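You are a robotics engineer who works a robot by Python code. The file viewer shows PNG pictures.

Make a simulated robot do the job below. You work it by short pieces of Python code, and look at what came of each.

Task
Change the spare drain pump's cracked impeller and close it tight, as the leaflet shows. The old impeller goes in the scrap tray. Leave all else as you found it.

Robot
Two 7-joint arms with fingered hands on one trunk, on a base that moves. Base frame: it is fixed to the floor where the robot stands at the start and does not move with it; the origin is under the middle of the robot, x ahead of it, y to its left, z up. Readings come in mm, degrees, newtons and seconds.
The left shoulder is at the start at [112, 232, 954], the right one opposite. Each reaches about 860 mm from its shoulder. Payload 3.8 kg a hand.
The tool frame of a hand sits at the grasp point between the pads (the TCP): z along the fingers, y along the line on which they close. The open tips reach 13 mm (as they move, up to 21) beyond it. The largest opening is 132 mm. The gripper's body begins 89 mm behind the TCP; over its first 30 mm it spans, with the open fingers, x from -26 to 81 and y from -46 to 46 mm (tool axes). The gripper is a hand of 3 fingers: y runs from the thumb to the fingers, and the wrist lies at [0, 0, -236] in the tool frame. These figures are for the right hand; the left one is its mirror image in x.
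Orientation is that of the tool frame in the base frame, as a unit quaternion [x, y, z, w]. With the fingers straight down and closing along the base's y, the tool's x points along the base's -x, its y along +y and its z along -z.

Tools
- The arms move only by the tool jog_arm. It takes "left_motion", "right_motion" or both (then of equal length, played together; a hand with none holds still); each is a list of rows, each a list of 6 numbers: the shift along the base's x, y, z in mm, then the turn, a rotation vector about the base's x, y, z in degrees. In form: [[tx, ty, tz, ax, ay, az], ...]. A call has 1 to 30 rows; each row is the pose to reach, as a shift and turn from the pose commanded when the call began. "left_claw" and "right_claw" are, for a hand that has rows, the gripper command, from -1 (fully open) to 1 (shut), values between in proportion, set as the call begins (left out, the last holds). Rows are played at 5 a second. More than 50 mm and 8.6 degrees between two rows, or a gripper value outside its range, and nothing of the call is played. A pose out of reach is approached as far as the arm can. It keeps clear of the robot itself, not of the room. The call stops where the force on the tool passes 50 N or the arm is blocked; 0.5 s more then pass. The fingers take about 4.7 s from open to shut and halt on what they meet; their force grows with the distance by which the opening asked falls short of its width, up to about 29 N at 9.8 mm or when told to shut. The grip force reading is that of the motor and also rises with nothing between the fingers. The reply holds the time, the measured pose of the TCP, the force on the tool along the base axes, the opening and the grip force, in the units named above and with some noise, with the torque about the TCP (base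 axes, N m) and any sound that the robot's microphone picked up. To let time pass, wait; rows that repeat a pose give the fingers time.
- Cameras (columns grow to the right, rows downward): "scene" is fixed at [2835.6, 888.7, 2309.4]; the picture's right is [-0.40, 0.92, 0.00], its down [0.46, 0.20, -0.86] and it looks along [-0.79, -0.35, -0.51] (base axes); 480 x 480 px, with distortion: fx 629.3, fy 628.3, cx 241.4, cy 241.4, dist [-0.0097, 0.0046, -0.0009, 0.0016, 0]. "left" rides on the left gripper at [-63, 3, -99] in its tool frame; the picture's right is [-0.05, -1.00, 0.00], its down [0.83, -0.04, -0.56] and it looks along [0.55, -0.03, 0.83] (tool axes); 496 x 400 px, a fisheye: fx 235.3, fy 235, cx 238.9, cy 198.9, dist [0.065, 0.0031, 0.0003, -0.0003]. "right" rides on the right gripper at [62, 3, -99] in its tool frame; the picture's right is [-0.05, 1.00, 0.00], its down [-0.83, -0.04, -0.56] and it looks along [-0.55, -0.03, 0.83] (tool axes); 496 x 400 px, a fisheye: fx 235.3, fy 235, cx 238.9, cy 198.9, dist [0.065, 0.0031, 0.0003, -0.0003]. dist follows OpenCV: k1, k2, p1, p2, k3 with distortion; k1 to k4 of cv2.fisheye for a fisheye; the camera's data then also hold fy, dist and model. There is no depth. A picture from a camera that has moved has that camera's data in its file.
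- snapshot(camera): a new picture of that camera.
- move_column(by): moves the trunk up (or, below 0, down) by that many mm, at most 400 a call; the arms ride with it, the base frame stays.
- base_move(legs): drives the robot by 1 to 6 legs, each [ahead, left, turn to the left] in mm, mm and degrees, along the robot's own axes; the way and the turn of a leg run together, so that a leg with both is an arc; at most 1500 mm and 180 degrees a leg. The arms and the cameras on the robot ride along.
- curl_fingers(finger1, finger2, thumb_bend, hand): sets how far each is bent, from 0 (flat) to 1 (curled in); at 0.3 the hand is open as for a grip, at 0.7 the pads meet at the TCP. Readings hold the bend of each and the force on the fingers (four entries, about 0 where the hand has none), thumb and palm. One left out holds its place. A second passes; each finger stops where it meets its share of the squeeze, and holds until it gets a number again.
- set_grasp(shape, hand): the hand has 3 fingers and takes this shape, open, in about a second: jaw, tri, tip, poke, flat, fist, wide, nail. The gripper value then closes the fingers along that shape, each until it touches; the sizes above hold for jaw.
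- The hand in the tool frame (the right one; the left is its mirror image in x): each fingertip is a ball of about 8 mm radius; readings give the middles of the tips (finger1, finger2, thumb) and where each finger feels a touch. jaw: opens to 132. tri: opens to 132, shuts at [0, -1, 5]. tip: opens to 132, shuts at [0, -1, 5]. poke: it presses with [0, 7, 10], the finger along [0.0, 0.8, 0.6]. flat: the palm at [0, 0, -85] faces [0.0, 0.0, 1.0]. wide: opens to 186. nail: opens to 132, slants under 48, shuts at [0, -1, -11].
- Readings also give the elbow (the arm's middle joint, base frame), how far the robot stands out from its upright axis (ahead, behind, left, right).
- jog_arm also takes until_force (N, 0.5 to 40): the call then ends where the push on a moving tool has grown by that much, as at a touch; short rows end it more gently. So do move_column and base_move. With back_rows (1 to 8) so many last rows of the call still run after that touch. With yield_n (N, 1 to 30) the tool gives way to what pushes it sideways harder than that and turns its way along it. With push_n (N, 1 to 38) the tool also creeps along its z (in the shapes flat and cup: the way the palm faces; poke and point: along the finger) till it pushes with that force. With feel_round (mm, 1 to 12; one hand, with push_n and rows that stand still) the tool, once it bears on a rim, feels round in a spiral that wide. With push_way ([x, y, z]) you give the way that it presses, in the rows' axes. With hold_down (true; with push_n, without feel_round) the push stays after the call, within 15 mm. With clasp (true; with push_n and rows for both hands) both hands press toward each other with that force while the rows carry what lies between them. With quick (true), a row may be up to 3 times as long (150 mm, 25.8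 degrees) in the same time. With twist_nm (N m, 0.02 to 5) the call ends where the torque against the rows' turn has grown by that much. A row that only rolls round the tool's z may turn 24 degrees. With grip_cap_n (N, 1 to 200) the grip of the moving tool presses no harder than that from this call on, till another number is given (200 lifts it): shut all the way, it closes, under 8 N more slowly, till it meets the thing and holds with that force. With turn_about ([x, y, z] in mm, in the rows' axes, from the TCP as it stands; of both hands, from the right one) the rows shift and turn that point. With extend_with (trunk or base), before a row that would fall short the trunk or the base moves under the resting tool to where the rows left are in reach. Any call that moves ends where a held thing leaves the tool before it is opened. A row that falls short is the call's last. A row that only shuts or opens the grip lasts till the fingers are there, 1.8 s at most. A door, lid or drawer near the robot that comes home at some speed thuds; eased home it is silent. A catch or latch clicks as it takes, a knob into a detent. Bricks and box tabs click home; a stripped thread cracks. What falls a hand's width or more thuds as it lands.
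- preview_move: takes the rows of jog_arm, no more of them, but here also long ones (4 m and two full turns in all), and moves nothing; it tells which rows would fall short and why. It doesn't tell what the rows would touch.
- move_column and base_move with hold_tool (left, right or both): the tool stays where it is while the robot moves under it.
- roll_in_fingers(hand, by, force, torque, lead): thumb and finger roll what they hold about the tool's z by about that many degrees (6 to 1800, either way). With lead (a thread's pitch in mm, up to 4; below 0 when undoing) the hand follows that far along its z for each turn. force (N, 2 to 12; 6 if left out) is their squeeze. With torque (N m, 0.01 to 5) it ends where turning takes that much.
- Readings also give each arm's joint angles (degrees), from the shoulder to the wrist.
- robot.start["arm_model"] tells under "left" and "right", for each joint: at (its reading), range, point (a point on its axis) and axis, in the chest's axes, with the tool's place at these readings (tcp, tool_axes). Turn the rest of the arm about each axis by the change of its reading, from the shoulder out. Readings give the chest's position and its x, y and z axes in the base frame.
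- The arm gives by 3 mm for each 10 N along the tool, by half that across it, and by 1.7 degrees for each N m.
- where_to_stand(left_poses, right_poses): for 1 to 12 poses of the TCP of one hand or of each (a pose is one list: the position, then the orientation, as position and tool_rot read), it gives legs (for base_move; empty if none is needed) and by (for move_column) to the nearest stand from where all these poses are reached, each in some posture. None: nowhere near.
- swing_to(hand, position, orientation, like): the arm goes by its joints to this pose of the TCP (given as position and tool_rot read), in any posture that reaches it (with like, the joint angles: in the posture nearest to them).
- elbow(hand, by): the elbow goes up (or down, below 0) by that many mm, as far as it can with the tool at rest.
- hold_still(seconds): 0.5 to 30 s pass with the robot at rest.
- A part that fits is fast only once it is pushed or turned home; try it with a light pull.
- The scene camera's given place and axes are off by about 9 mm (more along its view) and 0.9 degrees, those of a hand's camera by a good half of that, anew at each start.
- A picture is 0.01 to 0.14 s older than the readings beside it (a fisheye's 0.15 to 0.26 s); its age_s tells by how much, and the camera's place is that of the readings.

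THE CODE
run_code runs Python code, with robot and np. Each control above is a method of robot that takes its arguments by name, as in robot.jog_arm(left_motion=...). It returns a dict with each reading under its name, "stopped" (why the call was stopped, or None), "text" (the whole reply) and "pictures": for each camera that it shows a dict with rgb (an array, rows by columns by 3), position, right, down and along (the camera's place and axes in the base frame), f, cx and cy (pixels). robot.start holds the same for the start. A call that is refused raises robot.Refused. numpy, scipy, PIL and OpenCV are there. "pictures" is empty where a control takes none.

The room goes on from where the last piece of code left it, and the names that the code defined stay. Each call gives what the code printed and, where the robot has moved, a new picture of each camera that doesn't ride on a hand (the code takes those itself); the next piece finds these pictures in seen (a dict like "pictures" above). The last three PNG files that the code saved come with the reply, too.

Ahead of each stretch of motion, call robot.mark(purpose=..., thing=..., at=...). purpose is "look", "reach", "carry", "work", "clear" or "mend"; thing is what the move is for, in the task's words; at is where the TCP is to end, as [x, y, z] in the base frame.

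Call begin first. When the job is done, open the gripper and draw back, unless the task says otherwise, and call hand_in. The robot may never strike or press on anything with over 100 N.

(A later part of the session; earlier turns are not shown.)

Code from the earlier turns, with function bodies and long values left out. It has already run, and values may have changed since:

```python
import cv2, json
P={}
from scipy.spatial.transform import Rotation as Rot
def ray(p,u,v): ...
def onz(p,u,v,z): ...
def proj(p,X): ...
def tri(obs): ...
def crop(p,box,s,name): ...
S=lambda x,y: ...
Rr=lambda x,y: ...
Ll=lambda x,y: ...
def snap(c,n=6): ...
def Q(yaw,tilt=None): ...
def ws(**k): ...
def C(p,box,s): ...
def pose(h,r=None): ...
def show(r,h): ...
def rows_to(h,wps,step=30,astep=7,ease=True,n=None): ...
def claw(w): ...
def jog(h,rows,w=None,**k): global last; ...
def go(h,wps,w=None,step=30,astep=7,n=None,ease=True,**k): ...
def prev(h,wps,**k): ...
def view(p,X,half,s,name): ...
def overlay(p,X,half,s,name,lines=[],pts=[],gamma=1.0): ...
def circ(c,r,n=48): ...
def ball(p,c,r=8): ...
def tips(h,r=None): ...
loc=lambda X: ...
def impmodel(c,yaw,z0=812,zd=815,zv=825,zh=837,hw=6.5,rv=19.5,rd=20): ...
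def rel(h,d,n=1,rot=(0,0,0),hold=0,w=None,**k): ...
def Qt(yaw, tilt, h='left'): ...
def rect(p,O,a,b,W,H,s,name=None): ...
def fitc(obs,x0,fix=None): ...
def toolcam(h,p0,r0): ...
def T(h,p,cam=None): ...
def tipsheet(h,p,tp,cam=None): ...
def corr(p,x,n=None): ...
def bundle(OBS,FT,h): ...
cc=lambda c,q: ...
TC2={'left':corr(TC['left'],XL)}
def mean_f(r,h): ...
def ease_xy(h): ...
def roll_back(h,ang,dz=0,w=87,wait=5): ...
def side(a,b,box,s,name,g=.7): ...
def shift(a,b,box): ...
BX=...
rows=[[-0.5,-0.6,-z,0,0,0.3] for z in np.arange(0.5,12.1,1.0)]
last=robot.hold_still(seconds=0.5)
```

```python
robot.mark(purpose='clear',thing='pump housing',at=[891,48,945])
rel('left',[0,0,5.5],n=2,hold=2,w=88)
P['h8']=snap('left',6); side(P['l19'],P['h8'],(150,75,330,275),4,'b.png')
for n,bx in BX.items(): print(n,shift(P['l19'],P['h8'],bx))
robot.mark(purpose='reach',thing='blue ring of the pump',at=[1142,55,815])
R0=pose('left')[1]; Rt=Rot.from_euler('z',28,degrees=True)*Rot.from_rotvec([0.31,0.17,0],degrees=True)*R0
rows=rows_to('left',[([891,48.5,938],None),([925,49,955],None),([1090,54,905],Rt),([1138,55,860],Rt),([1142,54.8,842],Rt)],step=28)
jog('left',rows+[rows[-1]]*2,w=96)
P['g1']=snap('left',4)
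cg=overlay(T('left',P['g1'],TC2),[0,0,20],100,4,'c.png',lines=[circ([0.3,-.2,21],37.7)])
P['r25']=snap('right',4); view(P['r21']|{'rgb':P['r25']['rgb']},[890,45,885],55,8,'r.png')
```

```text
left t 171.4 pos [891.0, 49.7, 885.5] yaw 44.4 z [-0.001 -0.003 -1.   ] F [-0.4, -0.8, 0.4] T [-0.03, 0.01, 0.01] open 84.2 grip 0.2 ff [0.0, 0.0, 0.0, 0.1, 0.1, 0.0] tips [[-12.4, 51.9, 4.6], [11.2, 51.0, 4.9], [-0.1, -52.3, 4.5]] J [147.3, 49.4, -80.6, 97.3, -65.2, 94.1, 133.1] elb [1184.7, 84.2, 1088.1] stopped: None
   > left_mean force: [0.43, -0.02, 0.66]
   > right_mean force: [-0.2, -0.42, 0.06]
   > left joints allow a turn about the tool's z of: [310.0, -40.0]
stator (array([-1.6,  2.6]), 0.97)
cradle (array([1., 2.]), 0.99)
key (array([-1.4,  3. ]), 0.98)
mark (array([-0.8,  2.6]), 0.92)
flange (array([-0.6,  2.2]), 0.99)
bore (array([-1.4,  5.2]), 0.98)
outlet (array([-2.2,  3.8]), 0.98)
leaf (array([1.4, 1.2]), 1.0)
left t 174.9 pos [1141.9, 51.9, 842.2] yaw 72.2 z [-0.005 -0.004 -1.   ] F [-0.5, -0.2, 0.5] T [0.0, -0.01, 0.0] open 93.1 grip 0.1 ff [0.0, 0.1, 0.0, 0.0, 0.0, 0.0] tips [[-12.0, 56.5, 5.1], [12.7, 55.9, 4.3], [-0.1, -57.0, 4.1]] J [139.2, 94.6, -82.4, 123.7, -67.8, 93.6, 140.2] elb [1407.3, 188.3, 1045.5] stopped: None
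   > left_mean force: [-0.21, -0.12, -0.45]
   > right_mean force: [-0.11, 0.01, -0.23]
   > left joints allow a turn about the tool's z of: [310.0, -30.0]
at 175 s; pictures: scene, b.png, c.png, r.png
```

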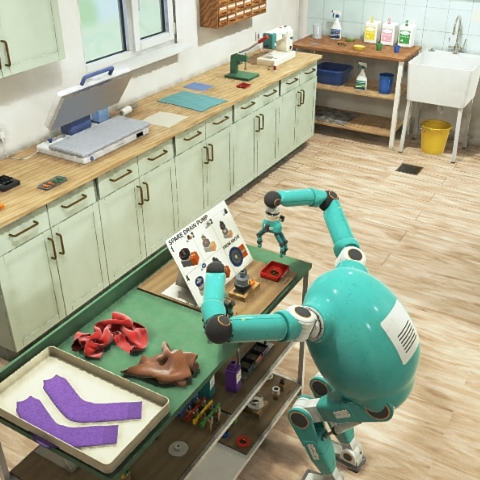

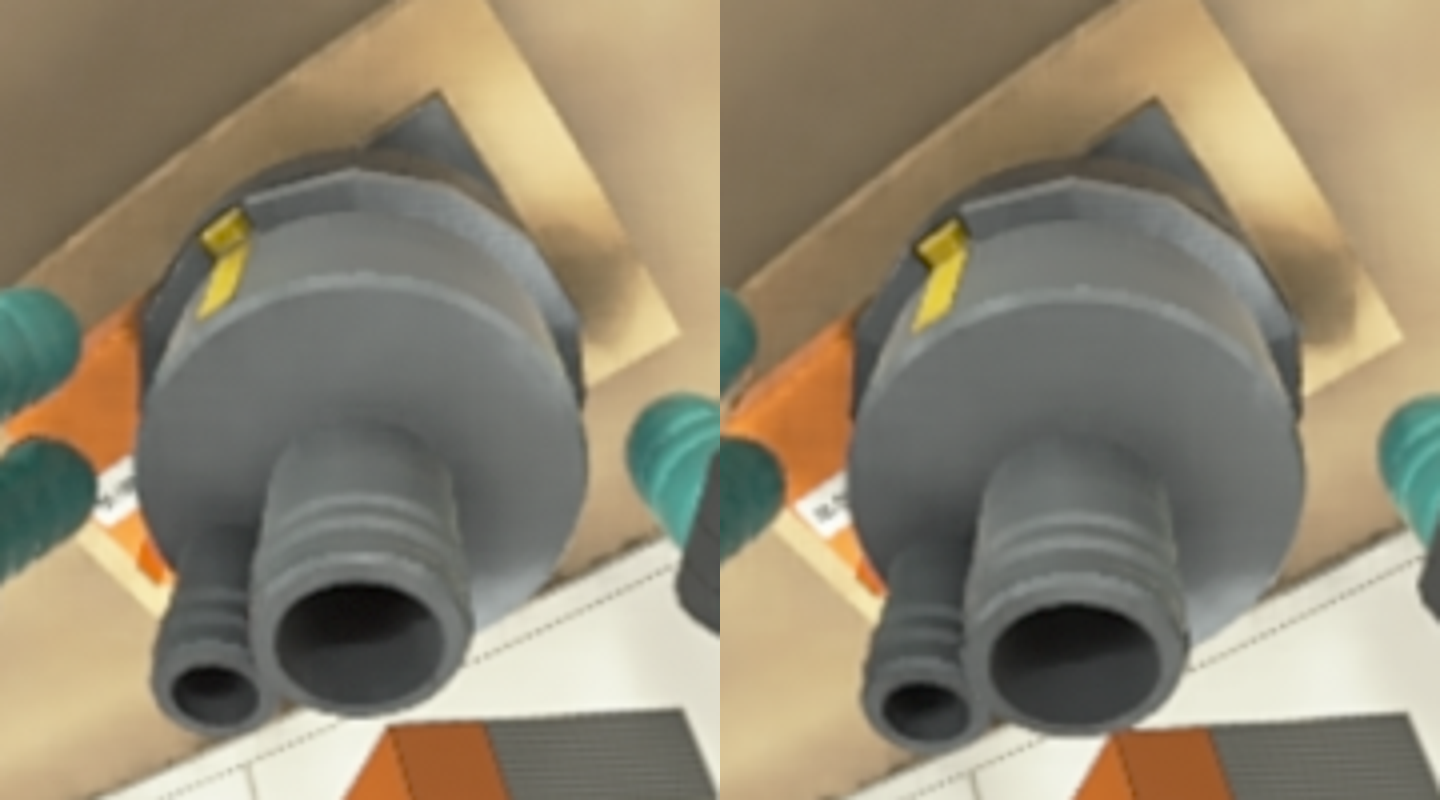

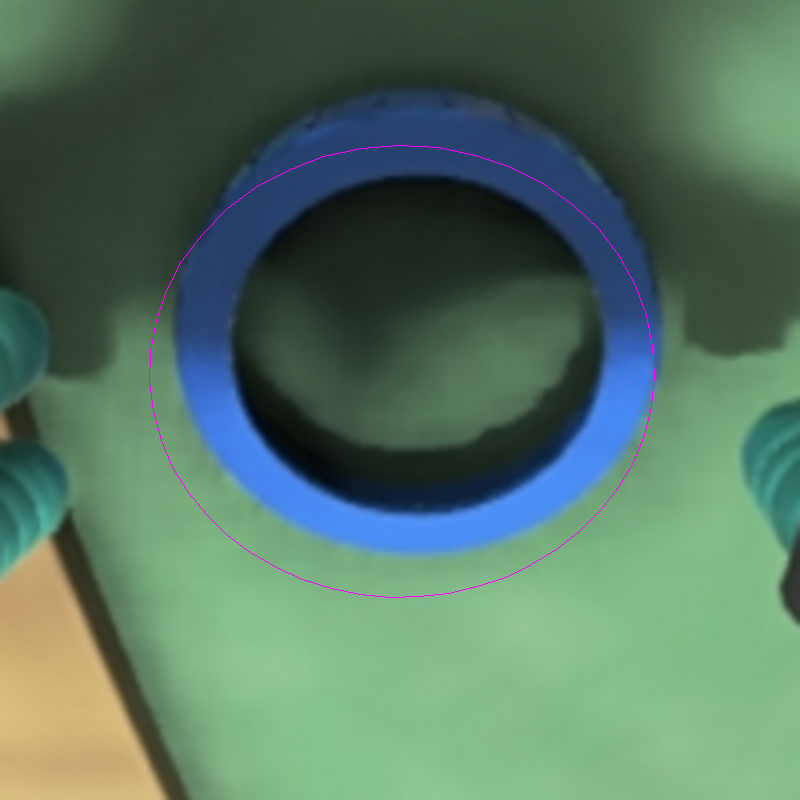

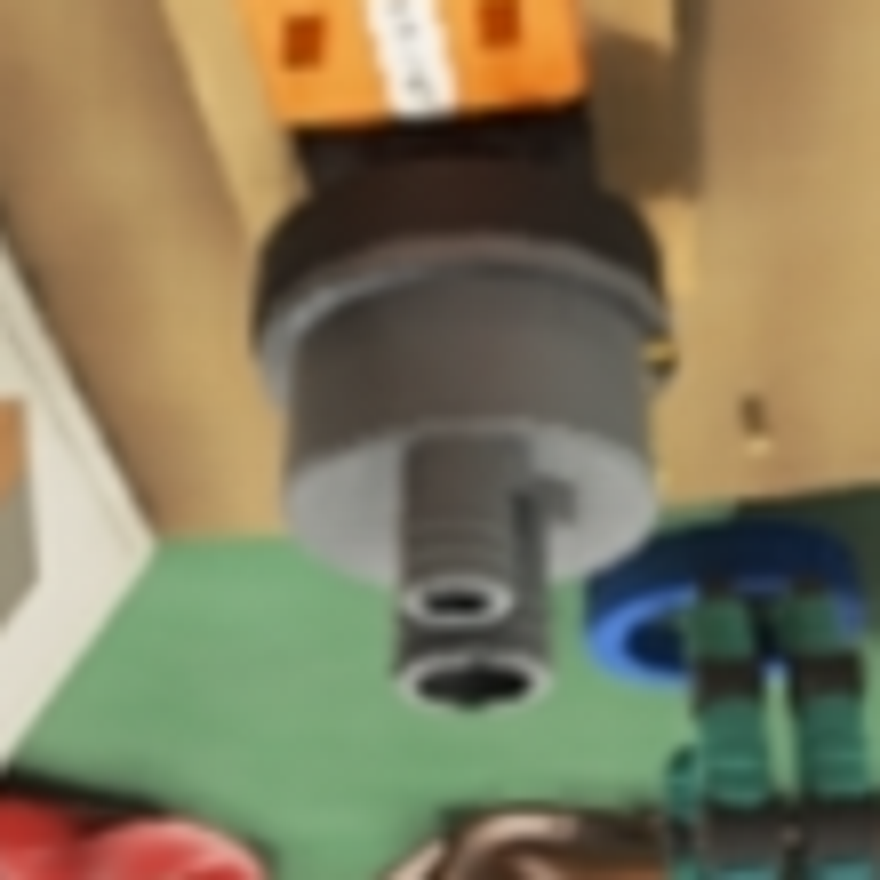

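```python
def ringfit(p,z):
    q=T('left',p,TC2); a=p['rgb'].astype(int); m=((a[...,2]>a[...,1]+22)&(a[...,2]>a[...,0]+30)).astype(np.uint8)
    n,lab,st,_=cv2.connectedComponentsWithStats(m); k=1+np.argmax(st[1:,4]); cs,_=cv2.findContours((lab==k).astype(np.uint8),cv2.RETR_EXTERNAL,cv2.CHAIN_APPROX_NONE)
    c=cs[0][:,0].astype(float); mid=(c[:,1].min()+c[:,1].max())/2; c=c[c[:,1]>mid][::4]
    return fitc([(q,u,v) for u,v in c],[0,0,z,38],fix={2:z})
ref=ringfit(P['l17'],-7); print(ref)
for z in (20,22,24): print(ringfit(P['g1'],z))
f=ringfit(P['g1'],22)[0]; d=pose('left')[1].apply([f[0]-ref[0][0],f[1]-ref[0][1],0]); print(d)
rows=[[d[0]*s,d[1]*s,-z,0,0,0] for s,z in [(.5,5),(1,12),(1,19),(1,24),(1,26.5),(1,26.5),(1,26.5)]]
jog('left',rows,w=88)
P['g2']=snap('left',4); print(ringfit(P['g2'],-6),ringfit(P['g2'],-4))
cg=overlay(T('left',P['g2'],TC2),[0,0,0],100,4,'c.png',lines=[circ([0.3,-.2,-5],37.7)])
```

```text
(array([-1. ,  0.5, -7. , 37.4]), np.float64(0.26))
(array([-7.3, -2.2, 20. , 35. ]), np.float64(0.19))
(array([-6.3, -2.3, 22. , 35.5]), np.float64(0.19))
(array([-5.4, -2.4, 24. , 36.1]), np.float64(0.19))
[ 4.28744061  4.18886451 -0.03559693]
left t 176.4 pos [1146.2, 57.1, 816.7] yaw 72.2 z [-0.003 -0.002 -1.   ] F [-0.5, 0.2, 0.1] T [0.01, 0.01, 0.02] open 87.7 grip 0.1 ff [0.1, 0.1, 0.1, 0.0, 0.0, 0.0] tips [[-12.7, 51.2, 6.2], [12.7, 52.3, 6.1], [0.1, -53.6, 3.4]] J [135.9, 95.9, -83.4, 126.6, -70.6, 90.2, 140.4] elb [1411.9, 193.3, 1038.8] stopped: None
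   > left_mean force: [0.03, 0.19, -0.1]
   > right_mean force: [0.17, -0.48, 0.15]
   > left joints allow a turn about the tool's z of: [310.0, -30.0]
(array([-1.7,  0.5, -6. , 34.5]), np.float64(0.21)) (array([-0.5,  0.5, -4. , 35.2]), np.float64(0.21))
at 176 s; pictures: scene, c.png
```

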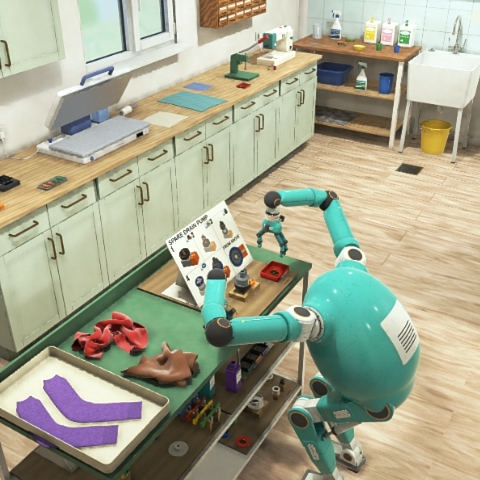

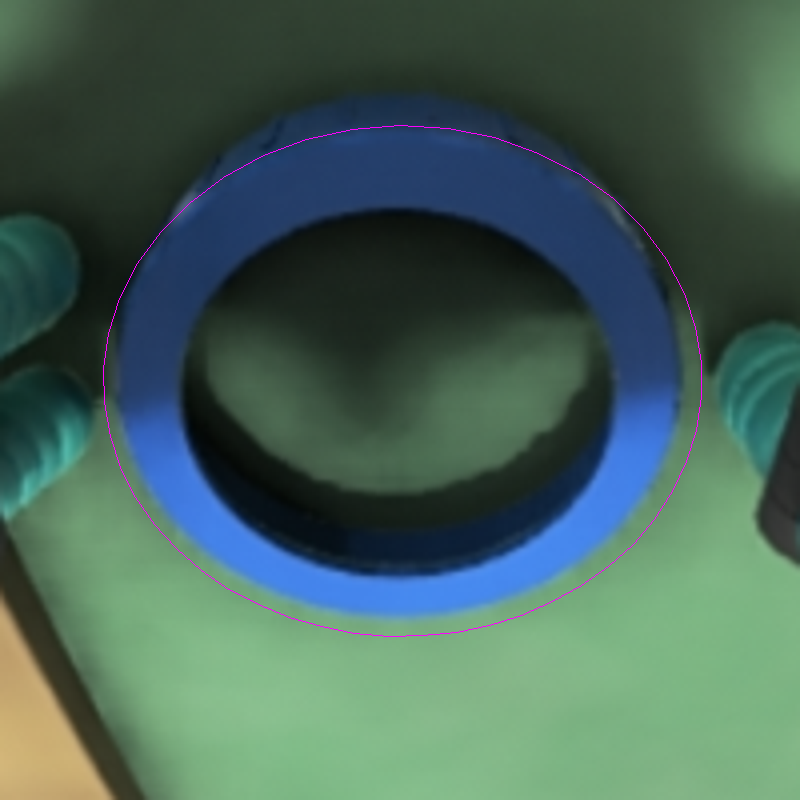

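```python
def ringpose(p):
    a=ringfit(p,-4)[0]; b=ringfit(p,6)[0]; t=(37.4-a[3])/(b[3]-a[3]); return (a+t*(b-a)).round(1)
f=ringpose(P['g2']); print(f, ringpose(P['g1']))
d=pose('left')[1].apply([f[0]-ref[0][0],f[1]-ref[0][1],0]); print(d)
rel('left',[d[0],d[1],-1.8],n=2,hold=2,until_force=3)
P['g3']=snap('left',4); print(ringpose(P['g3']))
cg=overlay(T('left',P['g3'],TC2),[0,0,0],100,4,'c.png',lines=[circ([0.3,-.2,0.5],37.7)])
```

```text
[ 3.5  0.3  2.1 37.4] [-3.3 -2.5 28.1 37.4]
[-1.18661107 -4.34531426  0.01407577]
left t 177.4 pos [1145.0, 53.4, 814.8] yaw 72.2 z [-0.006 -0.002 -1.   ] F [0.0, 0.5, 1.3] T [0.02, 0.07, -0.01] open 87.6 grip 0.1 ff [1.1, 0.2, 0.1, 0.1, 0.0, 0.1] tips [[-12.7, 51.2, 6.2], [12.7, 52.3, 6.1], [0.1, -53.6, 3.4]] J [136.8, 95.5, -85.1, 125.9, -70.9, 89.5, 140.0] elb [1412.2, 191.6, 1041.4] stopped: None
   > left_mean force: [-0.15, 0.2, 1.1]
   > left_touch: [[-13.6, 55.2, 13.8], -, -]
   > right_mean force: [0.28, -0.23, -0.04]
   > left joints allow a turn about the tool's z of: [310.0, -30.0]
[-0.2  0.1  0.7 37.4]
at 177 s; pictures: scene, c.png
```

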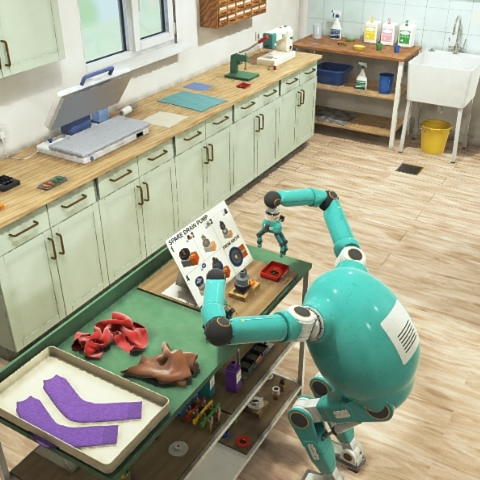

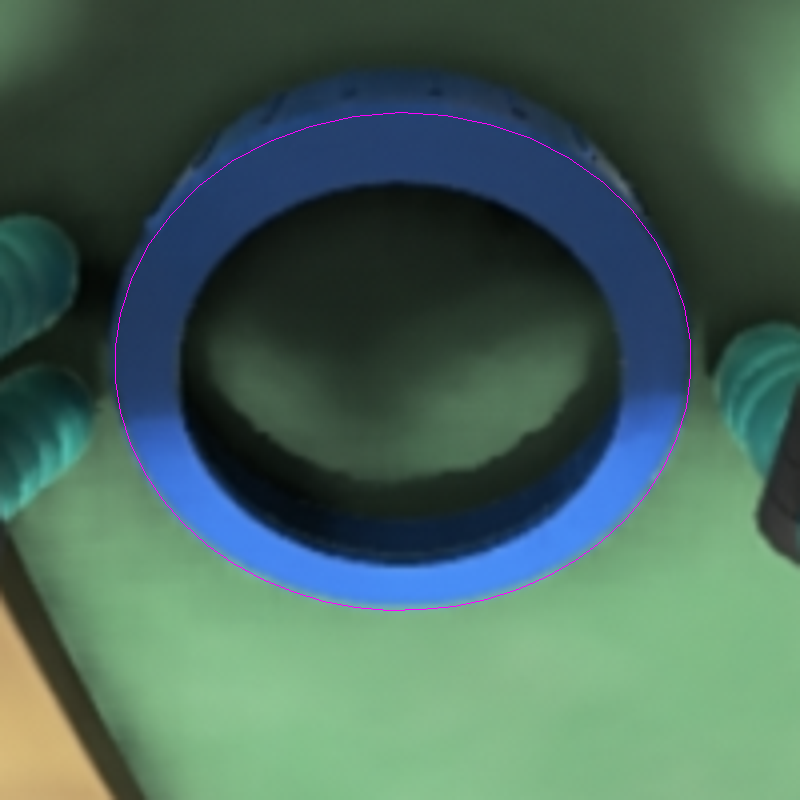

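```python
rel('left',[0,-0.3,0.7],n=1,hold=3,w=0,grip_cap_n=200)
robot.mark(purpose='carry',thing='blue ring of the pump',at=[890.5,48,882])
rel('left',[0,0,22],n=2,hold=1)
P['g4']=snap('left',4); print(ringpose(P['g4']))
side(P['g3'],P['g4'],(150,100,330,260),4,'c.png')
```

```text
left t 179.6 pos [1144.9, 53.5, 814.9] yaw 72.2 z [-0.003 -0.002 -1.   ] F [0.0, -0.4, -0.3] T [0.03, 0.03, 0.03] open 65.2 grip 28.4 ff [14.9, 14.5, 0.0, 0.0, 28.4, 0.0] tips [[-12.1, 40.6, 4.6], [12.2, 40.0, 4.7], [-0.1, -41.9, 4.0]] J [136.8, 95.4, -85.1, 126.0, -70.9, 89.6, 140.1] elb [1412.2, 191.6, 1041.4] stopped: None
   > left_mean force: [-0.1, -0.22, 0.28]
   > left_touch: [[-9.8, 35.3, 4.6], [10.3, 35.8, 4.5], [0.1, -37.0, 3.9]]
   > right_mean force: [0.02, -0.25, 0.41]
   > left joints allow a turn about the tool's z of: [310.0, -30.0]
left t 180.5 pos [1144.2, 54.5, 835.8] yaw 72.2 z [-0.005 -0.004 -1.   ] F [0.0, -0.8, -0.1] T [0.01, -0.02, -0.04] open 65.2 grip 29.4 ff [14.4, 14.5, 0.1, 0.1, 28.5, 0.0] tips [[-12.1, 40.6, 4.6], [12.2, 40.0, 4.7], [-0.1, -41.9, 4.0]] J [138.7, 95.2, -83.1, 124.3, -68.5, 92.8, 139.9] elb [1408.5, 190.0, 1047.0] stopped: None
   > left_touch: [[-10.1, 36.3, 4.9], [10.0, 36.0, 4.8], [0.1, -37.1, 4.1]]
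   > left joints allow a turn about the tool's z of: [310.0, -30.0]
[ 0.6 -0.2  0.7 37.4]
at 181 s; pictures: scene, c.png
```

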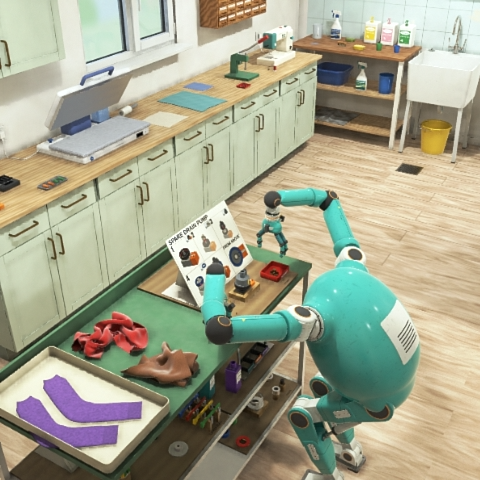

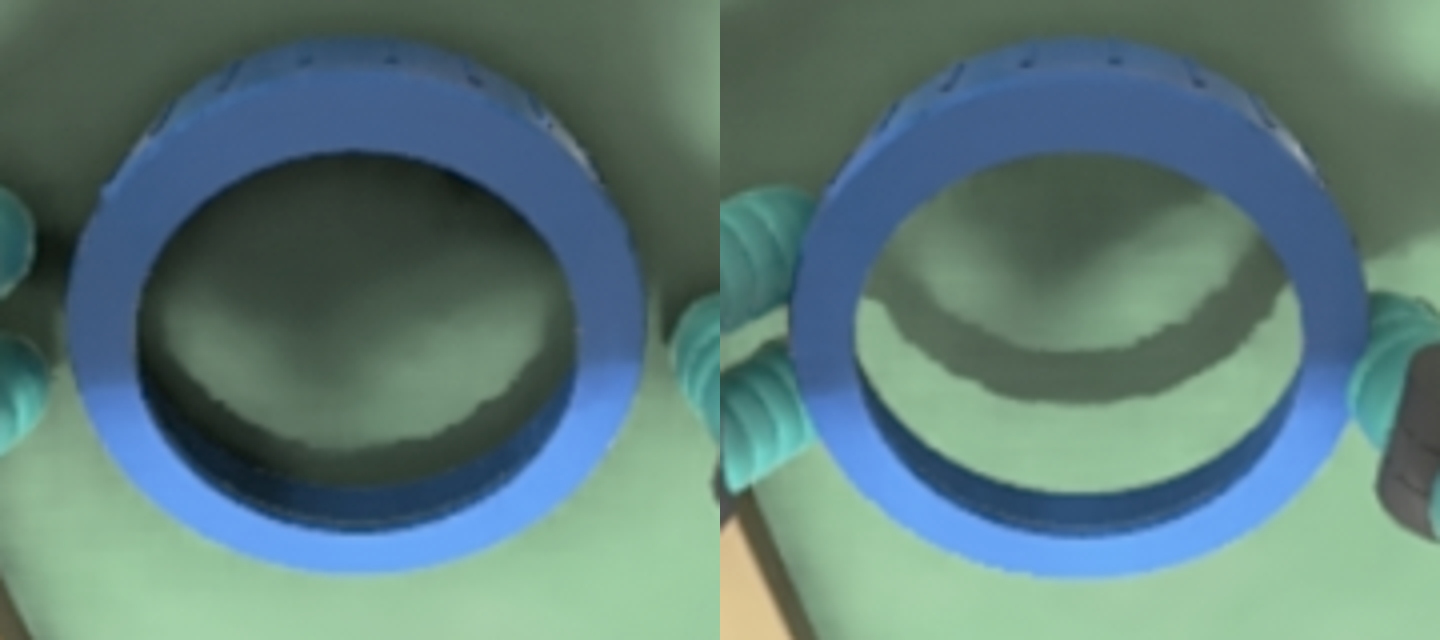

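```python
rows=rows_to('left',[([1125,54,885],None),([1060,52,935],None),([930,49,955],None),([890.2,47.8,944],None)],step=28)
jog('left',rows+[rows[-1]]*2)
P['g5']=snap('left',4)
z=pose('left')[0][2]
cg=overlay(T('left',P['g5'],TC2),[0,0,5],90,5,'c.png',lines=[circ([0.3,-.2,0.7],37.7),circ([0.3,0,z-922.5],8.3)],gamma=.7)
P['r26']=snap('right',4); view(P['r21']|{'rgb':P['r26']['rgb']},[890,45,885],55,8,'r.png')
```

```text
left t 183.8 pos [890.0, 48.3, 943.6] yaw 72.3 z [-0.003 -0.002 -1.   ] F [0.1, 0.0, -0.6] T [-0.02, -0.01, -0.02] open 65.2 grip 28.8 ff [14.3, 14.5, 0.0, 0.0, 28.4, 0.0] tips [[-12.1, 40.6, 4.6], [12.2, 40.0, 4.7], [-0.1, -41.9, 4.0]] J [154.0, 48.8, -81.5, 90.6, -59.8, 98.4, 157.4] elb [1180.3, 100.2, 1120.1] stopped: None
   > left_mean force: [-0.39, 0.16, -0.24]
   > left_touch: [[-10.1, 36.4, 5.1], [10.2, 35.7, 4.9], [0.3, -36.7, 4.7]]
   > right_mean force: [0.17, 0.01, 0.15]
   > left joints allow a turn about the tool's z of: [330.0, -20.0]
at 184 s; pictures: scene, c.png, r.png
```

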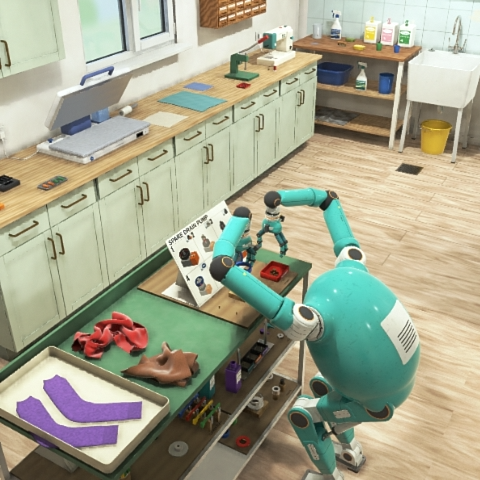

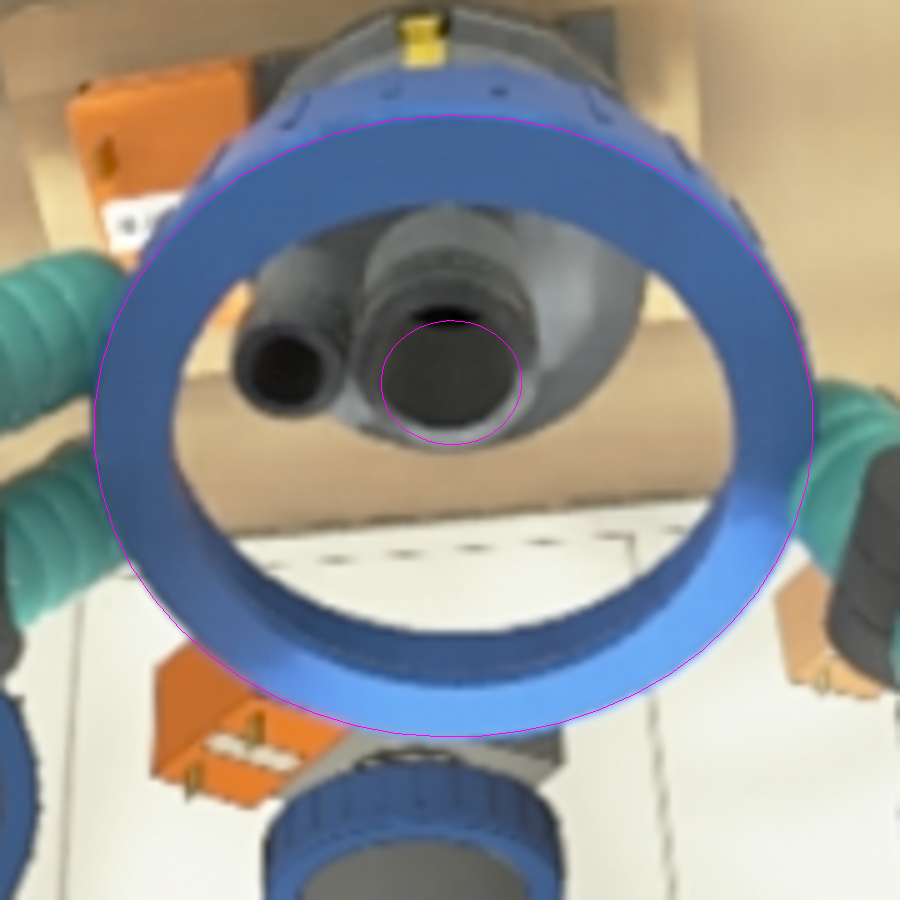

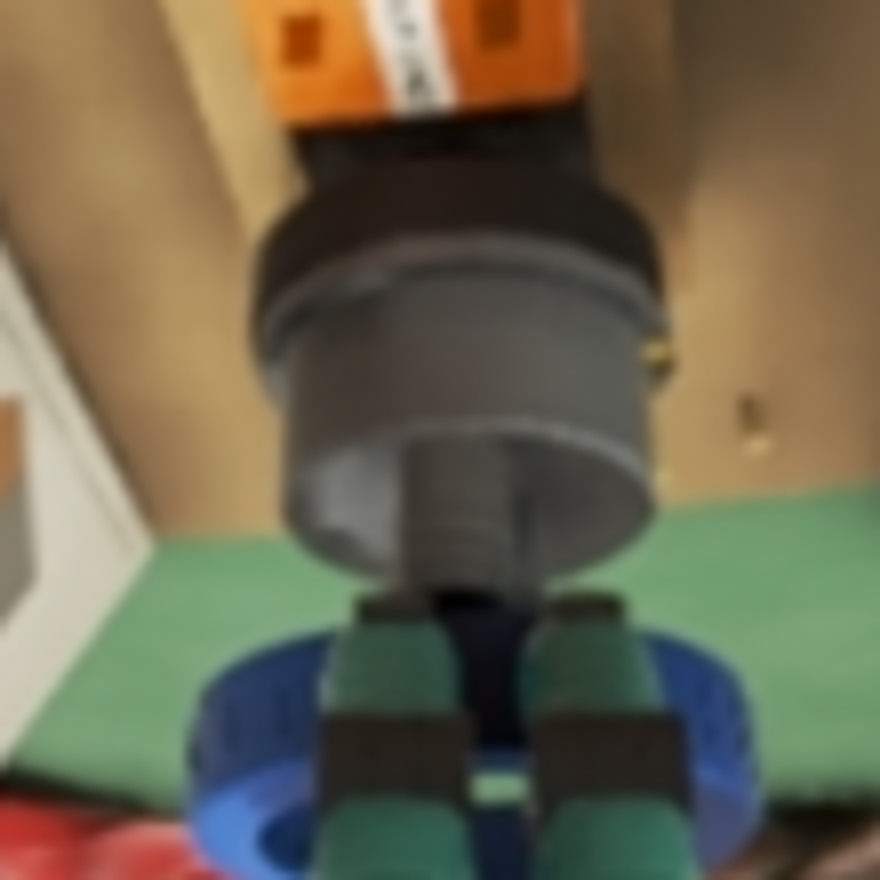

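```python
d=pose('left')[1].apply([-0.9,0.6,0])
rows=[[d[0],d[1],-z,0,0,0] for z in [4,9,14,19,24,29,34,38,42,42,42]]
jog('left',rows,until_force=3)
P['g6']=snap('left',4)
z=pose('left')[0][2]
cg=overlay(T('left',P['g6'],TC2),[0,0,5],90,5,'c.png',lines=[circ([0.3,-.2,0.7],37.7),circ([0.3,0,z-922.5],8.3),circ([0.3,0,z-895],28)],gamma=.7)
P['r26']=snap('right',4); view(P['r21']|{'rgb':P['r26']['rgb']},[890,45,885],55,8,'r.png')
```

```text
left t 186.2 pos [890.3, 48.4, 903.6] yaw 72.2 z [-0.005 -0.004 -1.   ] F [-0.7, 0.1, 0.4] T [-0.01, 0.02, -0.03] open 65.2 grip 28.9 ff [14.4, 14.5, 0.1, 0.0, 28.4, 0.0] tips [[-12.1, 40.6, 4.6], [12.2, 40.0, 4.7], [-0.1, -41.9, 4.0]] J [150.5, 49.5, -82.7, 95.4, -62.6, 94.0, 159.3] elb [1185.7, 90.2, 1103.4] stopped: None
   > left_mean force: [0.26, 0.05, -0.5]
   > left_touch: [[-10.1, 36.4, 5.0], [9.1, 36.8, 4.8], [-0.6, -36.5, 3.9]]
   > right_mean force: [0.38, 0.14, 0.29]
   > left joints allow a turn about the tool's z of: [340.0, -20.0]
at 186 s; pictures: scene, c.png, r.png
```

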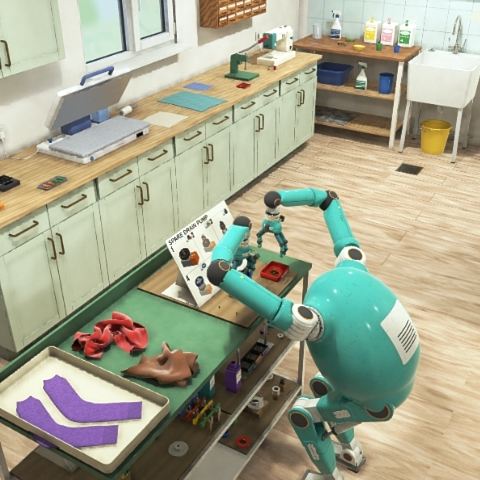

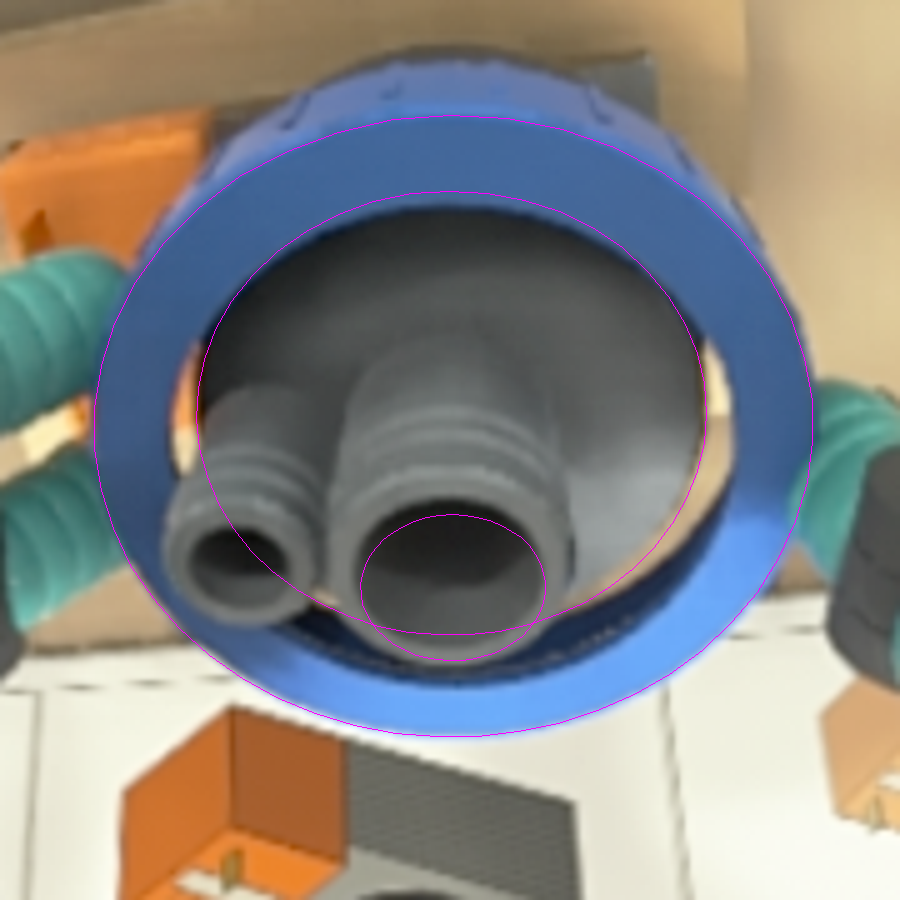

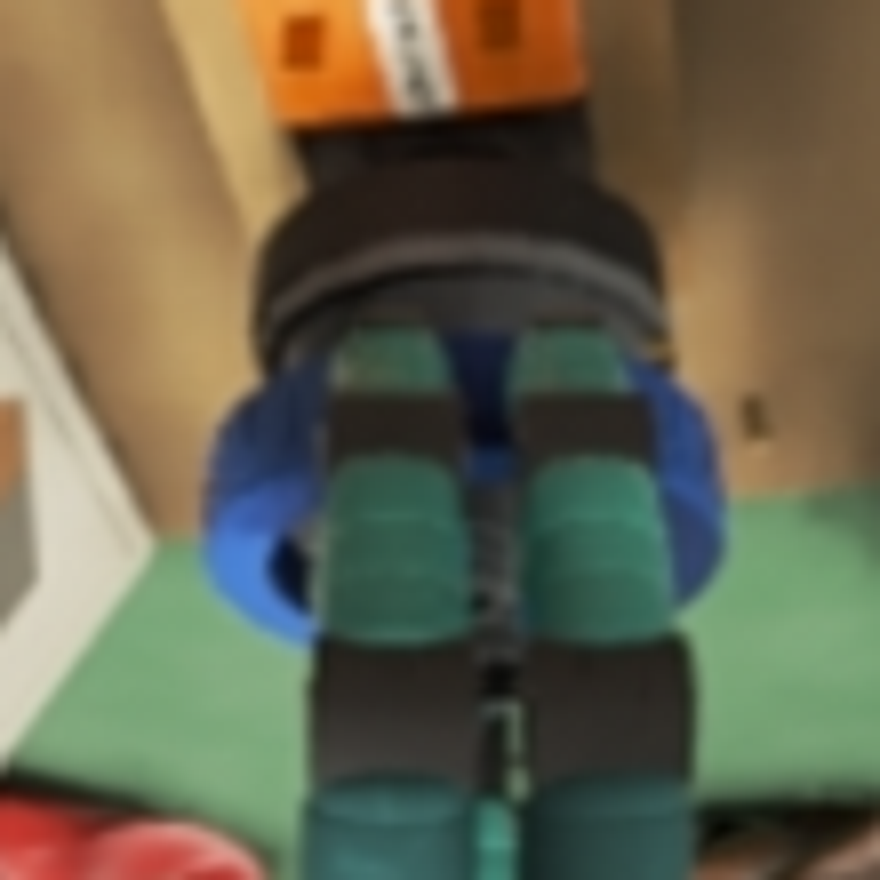

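```python
d=pose('left')[1].apply([-0.9,0.2,0])
rows=[[d[0],d[1],-z,0,0,0] for z in [1,3,5,7,9,11,13,15,17,18,19,20,21,22,23,24,25,26]]
jog('left',rows,until_force=4)
last=robot.hold_still(seconds=0.5); show(last,'left')
P['g7']=snap('left',4)
z=pose('left')[0][2]
cg=overlay(T('left',P['g7'],TC2),[0,0,-10],120,3,'c.png',lines=[circ([0.3,-.2,0.7],37.7),circ([0.3,0,0.7-48.5+6],8.4)])
P['r27']=snap('right',4); view(P['r21']|{'rgb':P['r27']['rgb']},[890,45,885],55,8,'r.png')
```

```text
left t 190.3 pos [889.5, 48.2, 878.4] yaw 72.3 z [-0.009 -0.001 -1.   ] F [-2.8, -0.7, 0.4] T [0.0, 0.07, -0.02] open 64.7 grip 28.1 ff [16.8, 17.1, 0.0, 0.1, 29.5, 0.0] tips [[-12.1, 40.6, 4.6], [12.2, 40.0, 4.7], [-0.1, -41.9, 4.0]] J [148.4, 49.9, -83.4, 98.1, -64.5, 91.3, 160.5] elb [1187.9, 86.5, 1091.9] stopped: stopped in row 18 (left hand): the force on the tool changed by as much as was asked; the commanded pose now lies on the row's line, as far along as the tool got
   > left_touch: [[-9.3, 34.7, 5.4], [9.6, 36.3, 5.1], [0.3, -37.7, 4.2]]
   > left joints allow a turn about the tool's z of: [340.0, -10.0]
   > stopped in row 18 (left hand): the force on the tool changed by as much as was asked; the commanded pose now lies on the row's line, as far along as the tool got
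left t 190.8 pos [889.5, 48.2, 878.4] yaw 72.3 z [-0.006 -0.002 -1.   ] F [-3.0, -0.8, 0.3] T [0.01, 0.04, -0.02] open 64.7 grip 29.3 ff [16.8, 17.1, 0.0, 0.0, 29.7, 0.0] tips [[-12.1, 40.6, 4.6], [12.2, 40.0, 4.7], [-0.1, -41.9, 4.0]] J [148.4, 49.9, -83.4, 98.1, -64.5, 91.3, 160.5] elb [1187.9, 86.5, 1091.9] stopped: None
   > left_mean force: [-3.15, -1.73, 0.52]
   > left_touch: [[-10.2, 35.0, 5.5], [9.8, 36.4, 4.9], [-0.3, -37.4, 4.1]]
   > right_mean force: [-0.34, 0.29, 0.16]
at 191 s; pictures: scene, c.png, r.png
```

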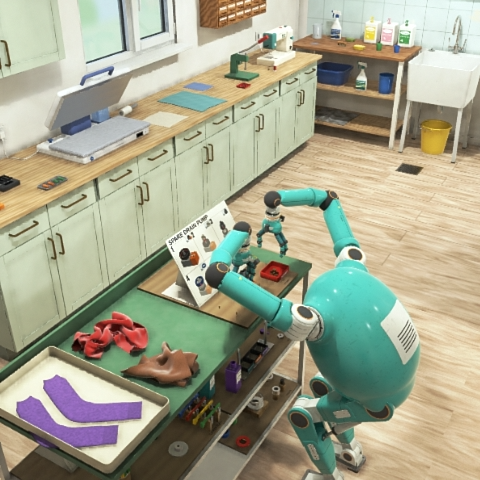

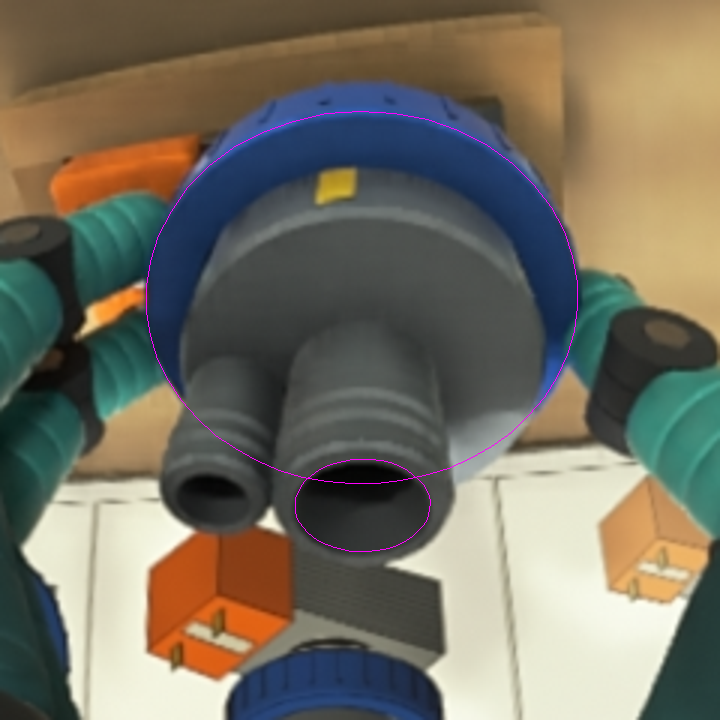

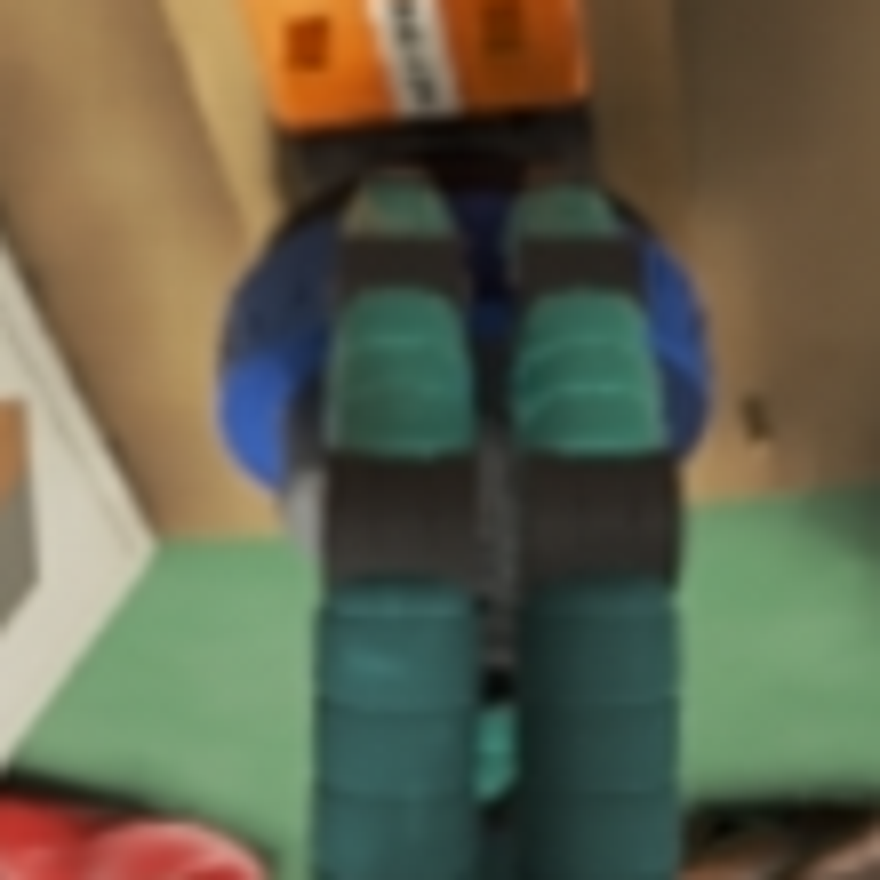

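```python
robot.mark(purpose='work',thing='blue ring of the pump (screw tight)',at=[889.5,47.5,873])
def screw(a,extra=0,twist=0.5,per=8.2,hold=2):
    n=int(np.ceil(a/per)); e=ease_xy('left')*1.3; y0=pose('left')[1]
    rows=[[e[0]*min(1,i/2),e[1]*min(1,i/2),-extra*min(1,i/2)-a/120*i/n,0,0,-a*i/n] for i in range(1,n+1)]
    return jog('left',rows+[rows[-1]]*hold,twist_nm=twist)
screw(130,extra=0.8)
P['g8']=snap('left',4)
cg=overlay(T('left',P['g8'],TC2),[0,0,-10],120,3,'c.png',lines=[circ([0.3,-.2,0.7],37.7),circ([0.3,0,0.7-48.5+5.3-130/120],8.4)])
P['r28']=snap('right',4); view(P['r21']|{'rgb':P['r28']['rgb']},[890,45,885],55,8,'r.png')
```

```text
left t 194.5 pos [890.8, 47.4, 878.1] yaw -57.6 z [ 0.005  0.004 -1.   ] F [0.5, -3.3, 2.4] T [0.0, 0.0, 0.01] open 64.9 grip 29.0 ff [16.4, 15.6, 0.0, 0.1, 31.1, 0.0] tips [[-12.1, 40.6, 4.6], [12.2, 40.0, 4.7], [-0.2, -42.8, 3.9]] J [137.3, 46.8, -67.9, 97.3, -72.3, 102.4, 34.5] elb [1177.2, 63.7, 1044.7] stopped: None
   > left_mean force: [1.0, -2.79, 2.51]
   > left_touch: [[-9.9, 34.7, 5.1], [10.3, 34.7, 4.4], [-0.1, -37.3, 3.8]]
   > right_mean force: [0.23, -0.01, 0.24]
   > left joints allow a turn about the tool's z of: [210.0, -140.0]
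at 195 s; pictures: scene, c.png, r.png
```

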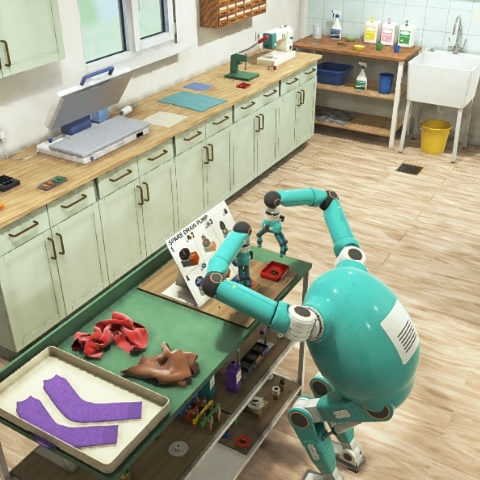

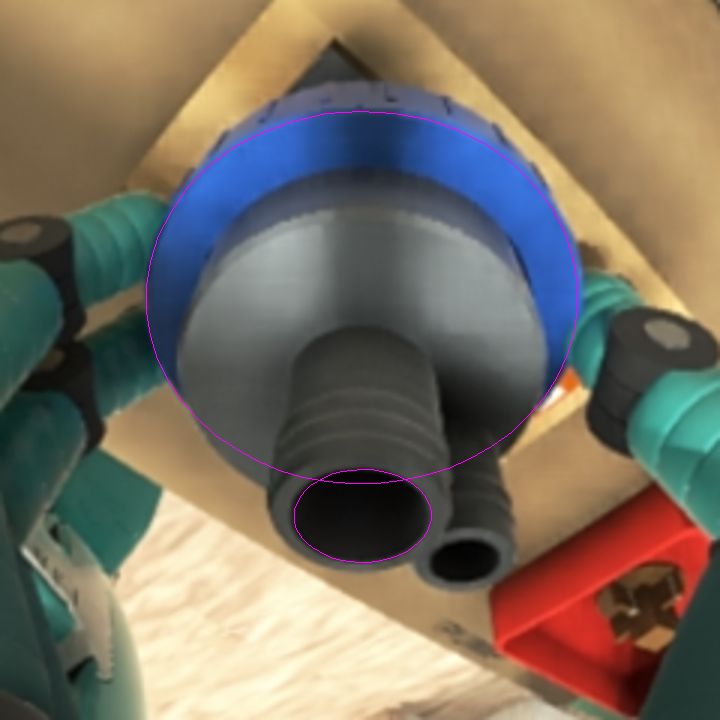

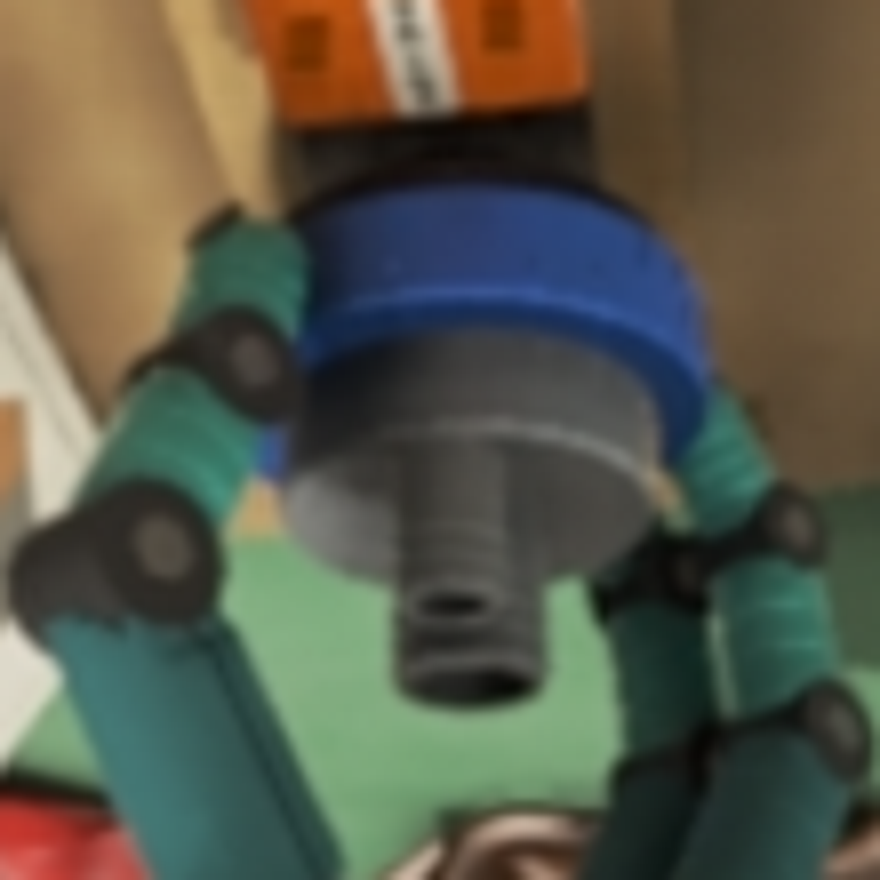

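```python
screw(182,extra=-0.3); done=312
P['g9']=snap('left',4)
cg=overlay(T('left',P['g9'],TC2),[0,0,-10],120,3,'c.png',lines=[circ([0.3,-.2,0.7],37.7),circ([0.3,0,0.7-48.5+5.3-done/120],8.4)])
P['r29']=snap('right',4); view(P['r21']|{'rgb':P['r29']['rgb']},[890,45,885],55,8,'r.png')
```

```text
left t 199.6 pos [889.3, 47.9, 876.7] yaw 120.3 z [-0.005 -0.004 -1.   ] F [0.0, -2.3, 2.5] T [-0.04, 0.03, 0.04] open 64.5 grip 29.6 ff [16.0, 16.7, 0.0, 0.0, 30.3, 0.1] tips [[-12.1, 40.6, 4.6], [12.2, 40.0, 4.7], [-0.2, -42.8, 3.9]] J [135.3, 46.5, -65.3, 98.0, -74.0, 103.4, -146.8] elb [1178.7, 60.4, 1035.3] stopped: None
   > left_mean force: [0.06, -1.91, 2.63]
   > left_touch: [[-10.0, 34.9, 5.7], [10.1, 36.2, 5.1], [0.4, -37.0, 4.3]]
   > right_mean force: [-0.13, -0.12, 0.34]
   > left joints allow a turn about the tool's z of: [20.0, -330.0]
at 200 s; pictures: scene, c.png, r.png
```

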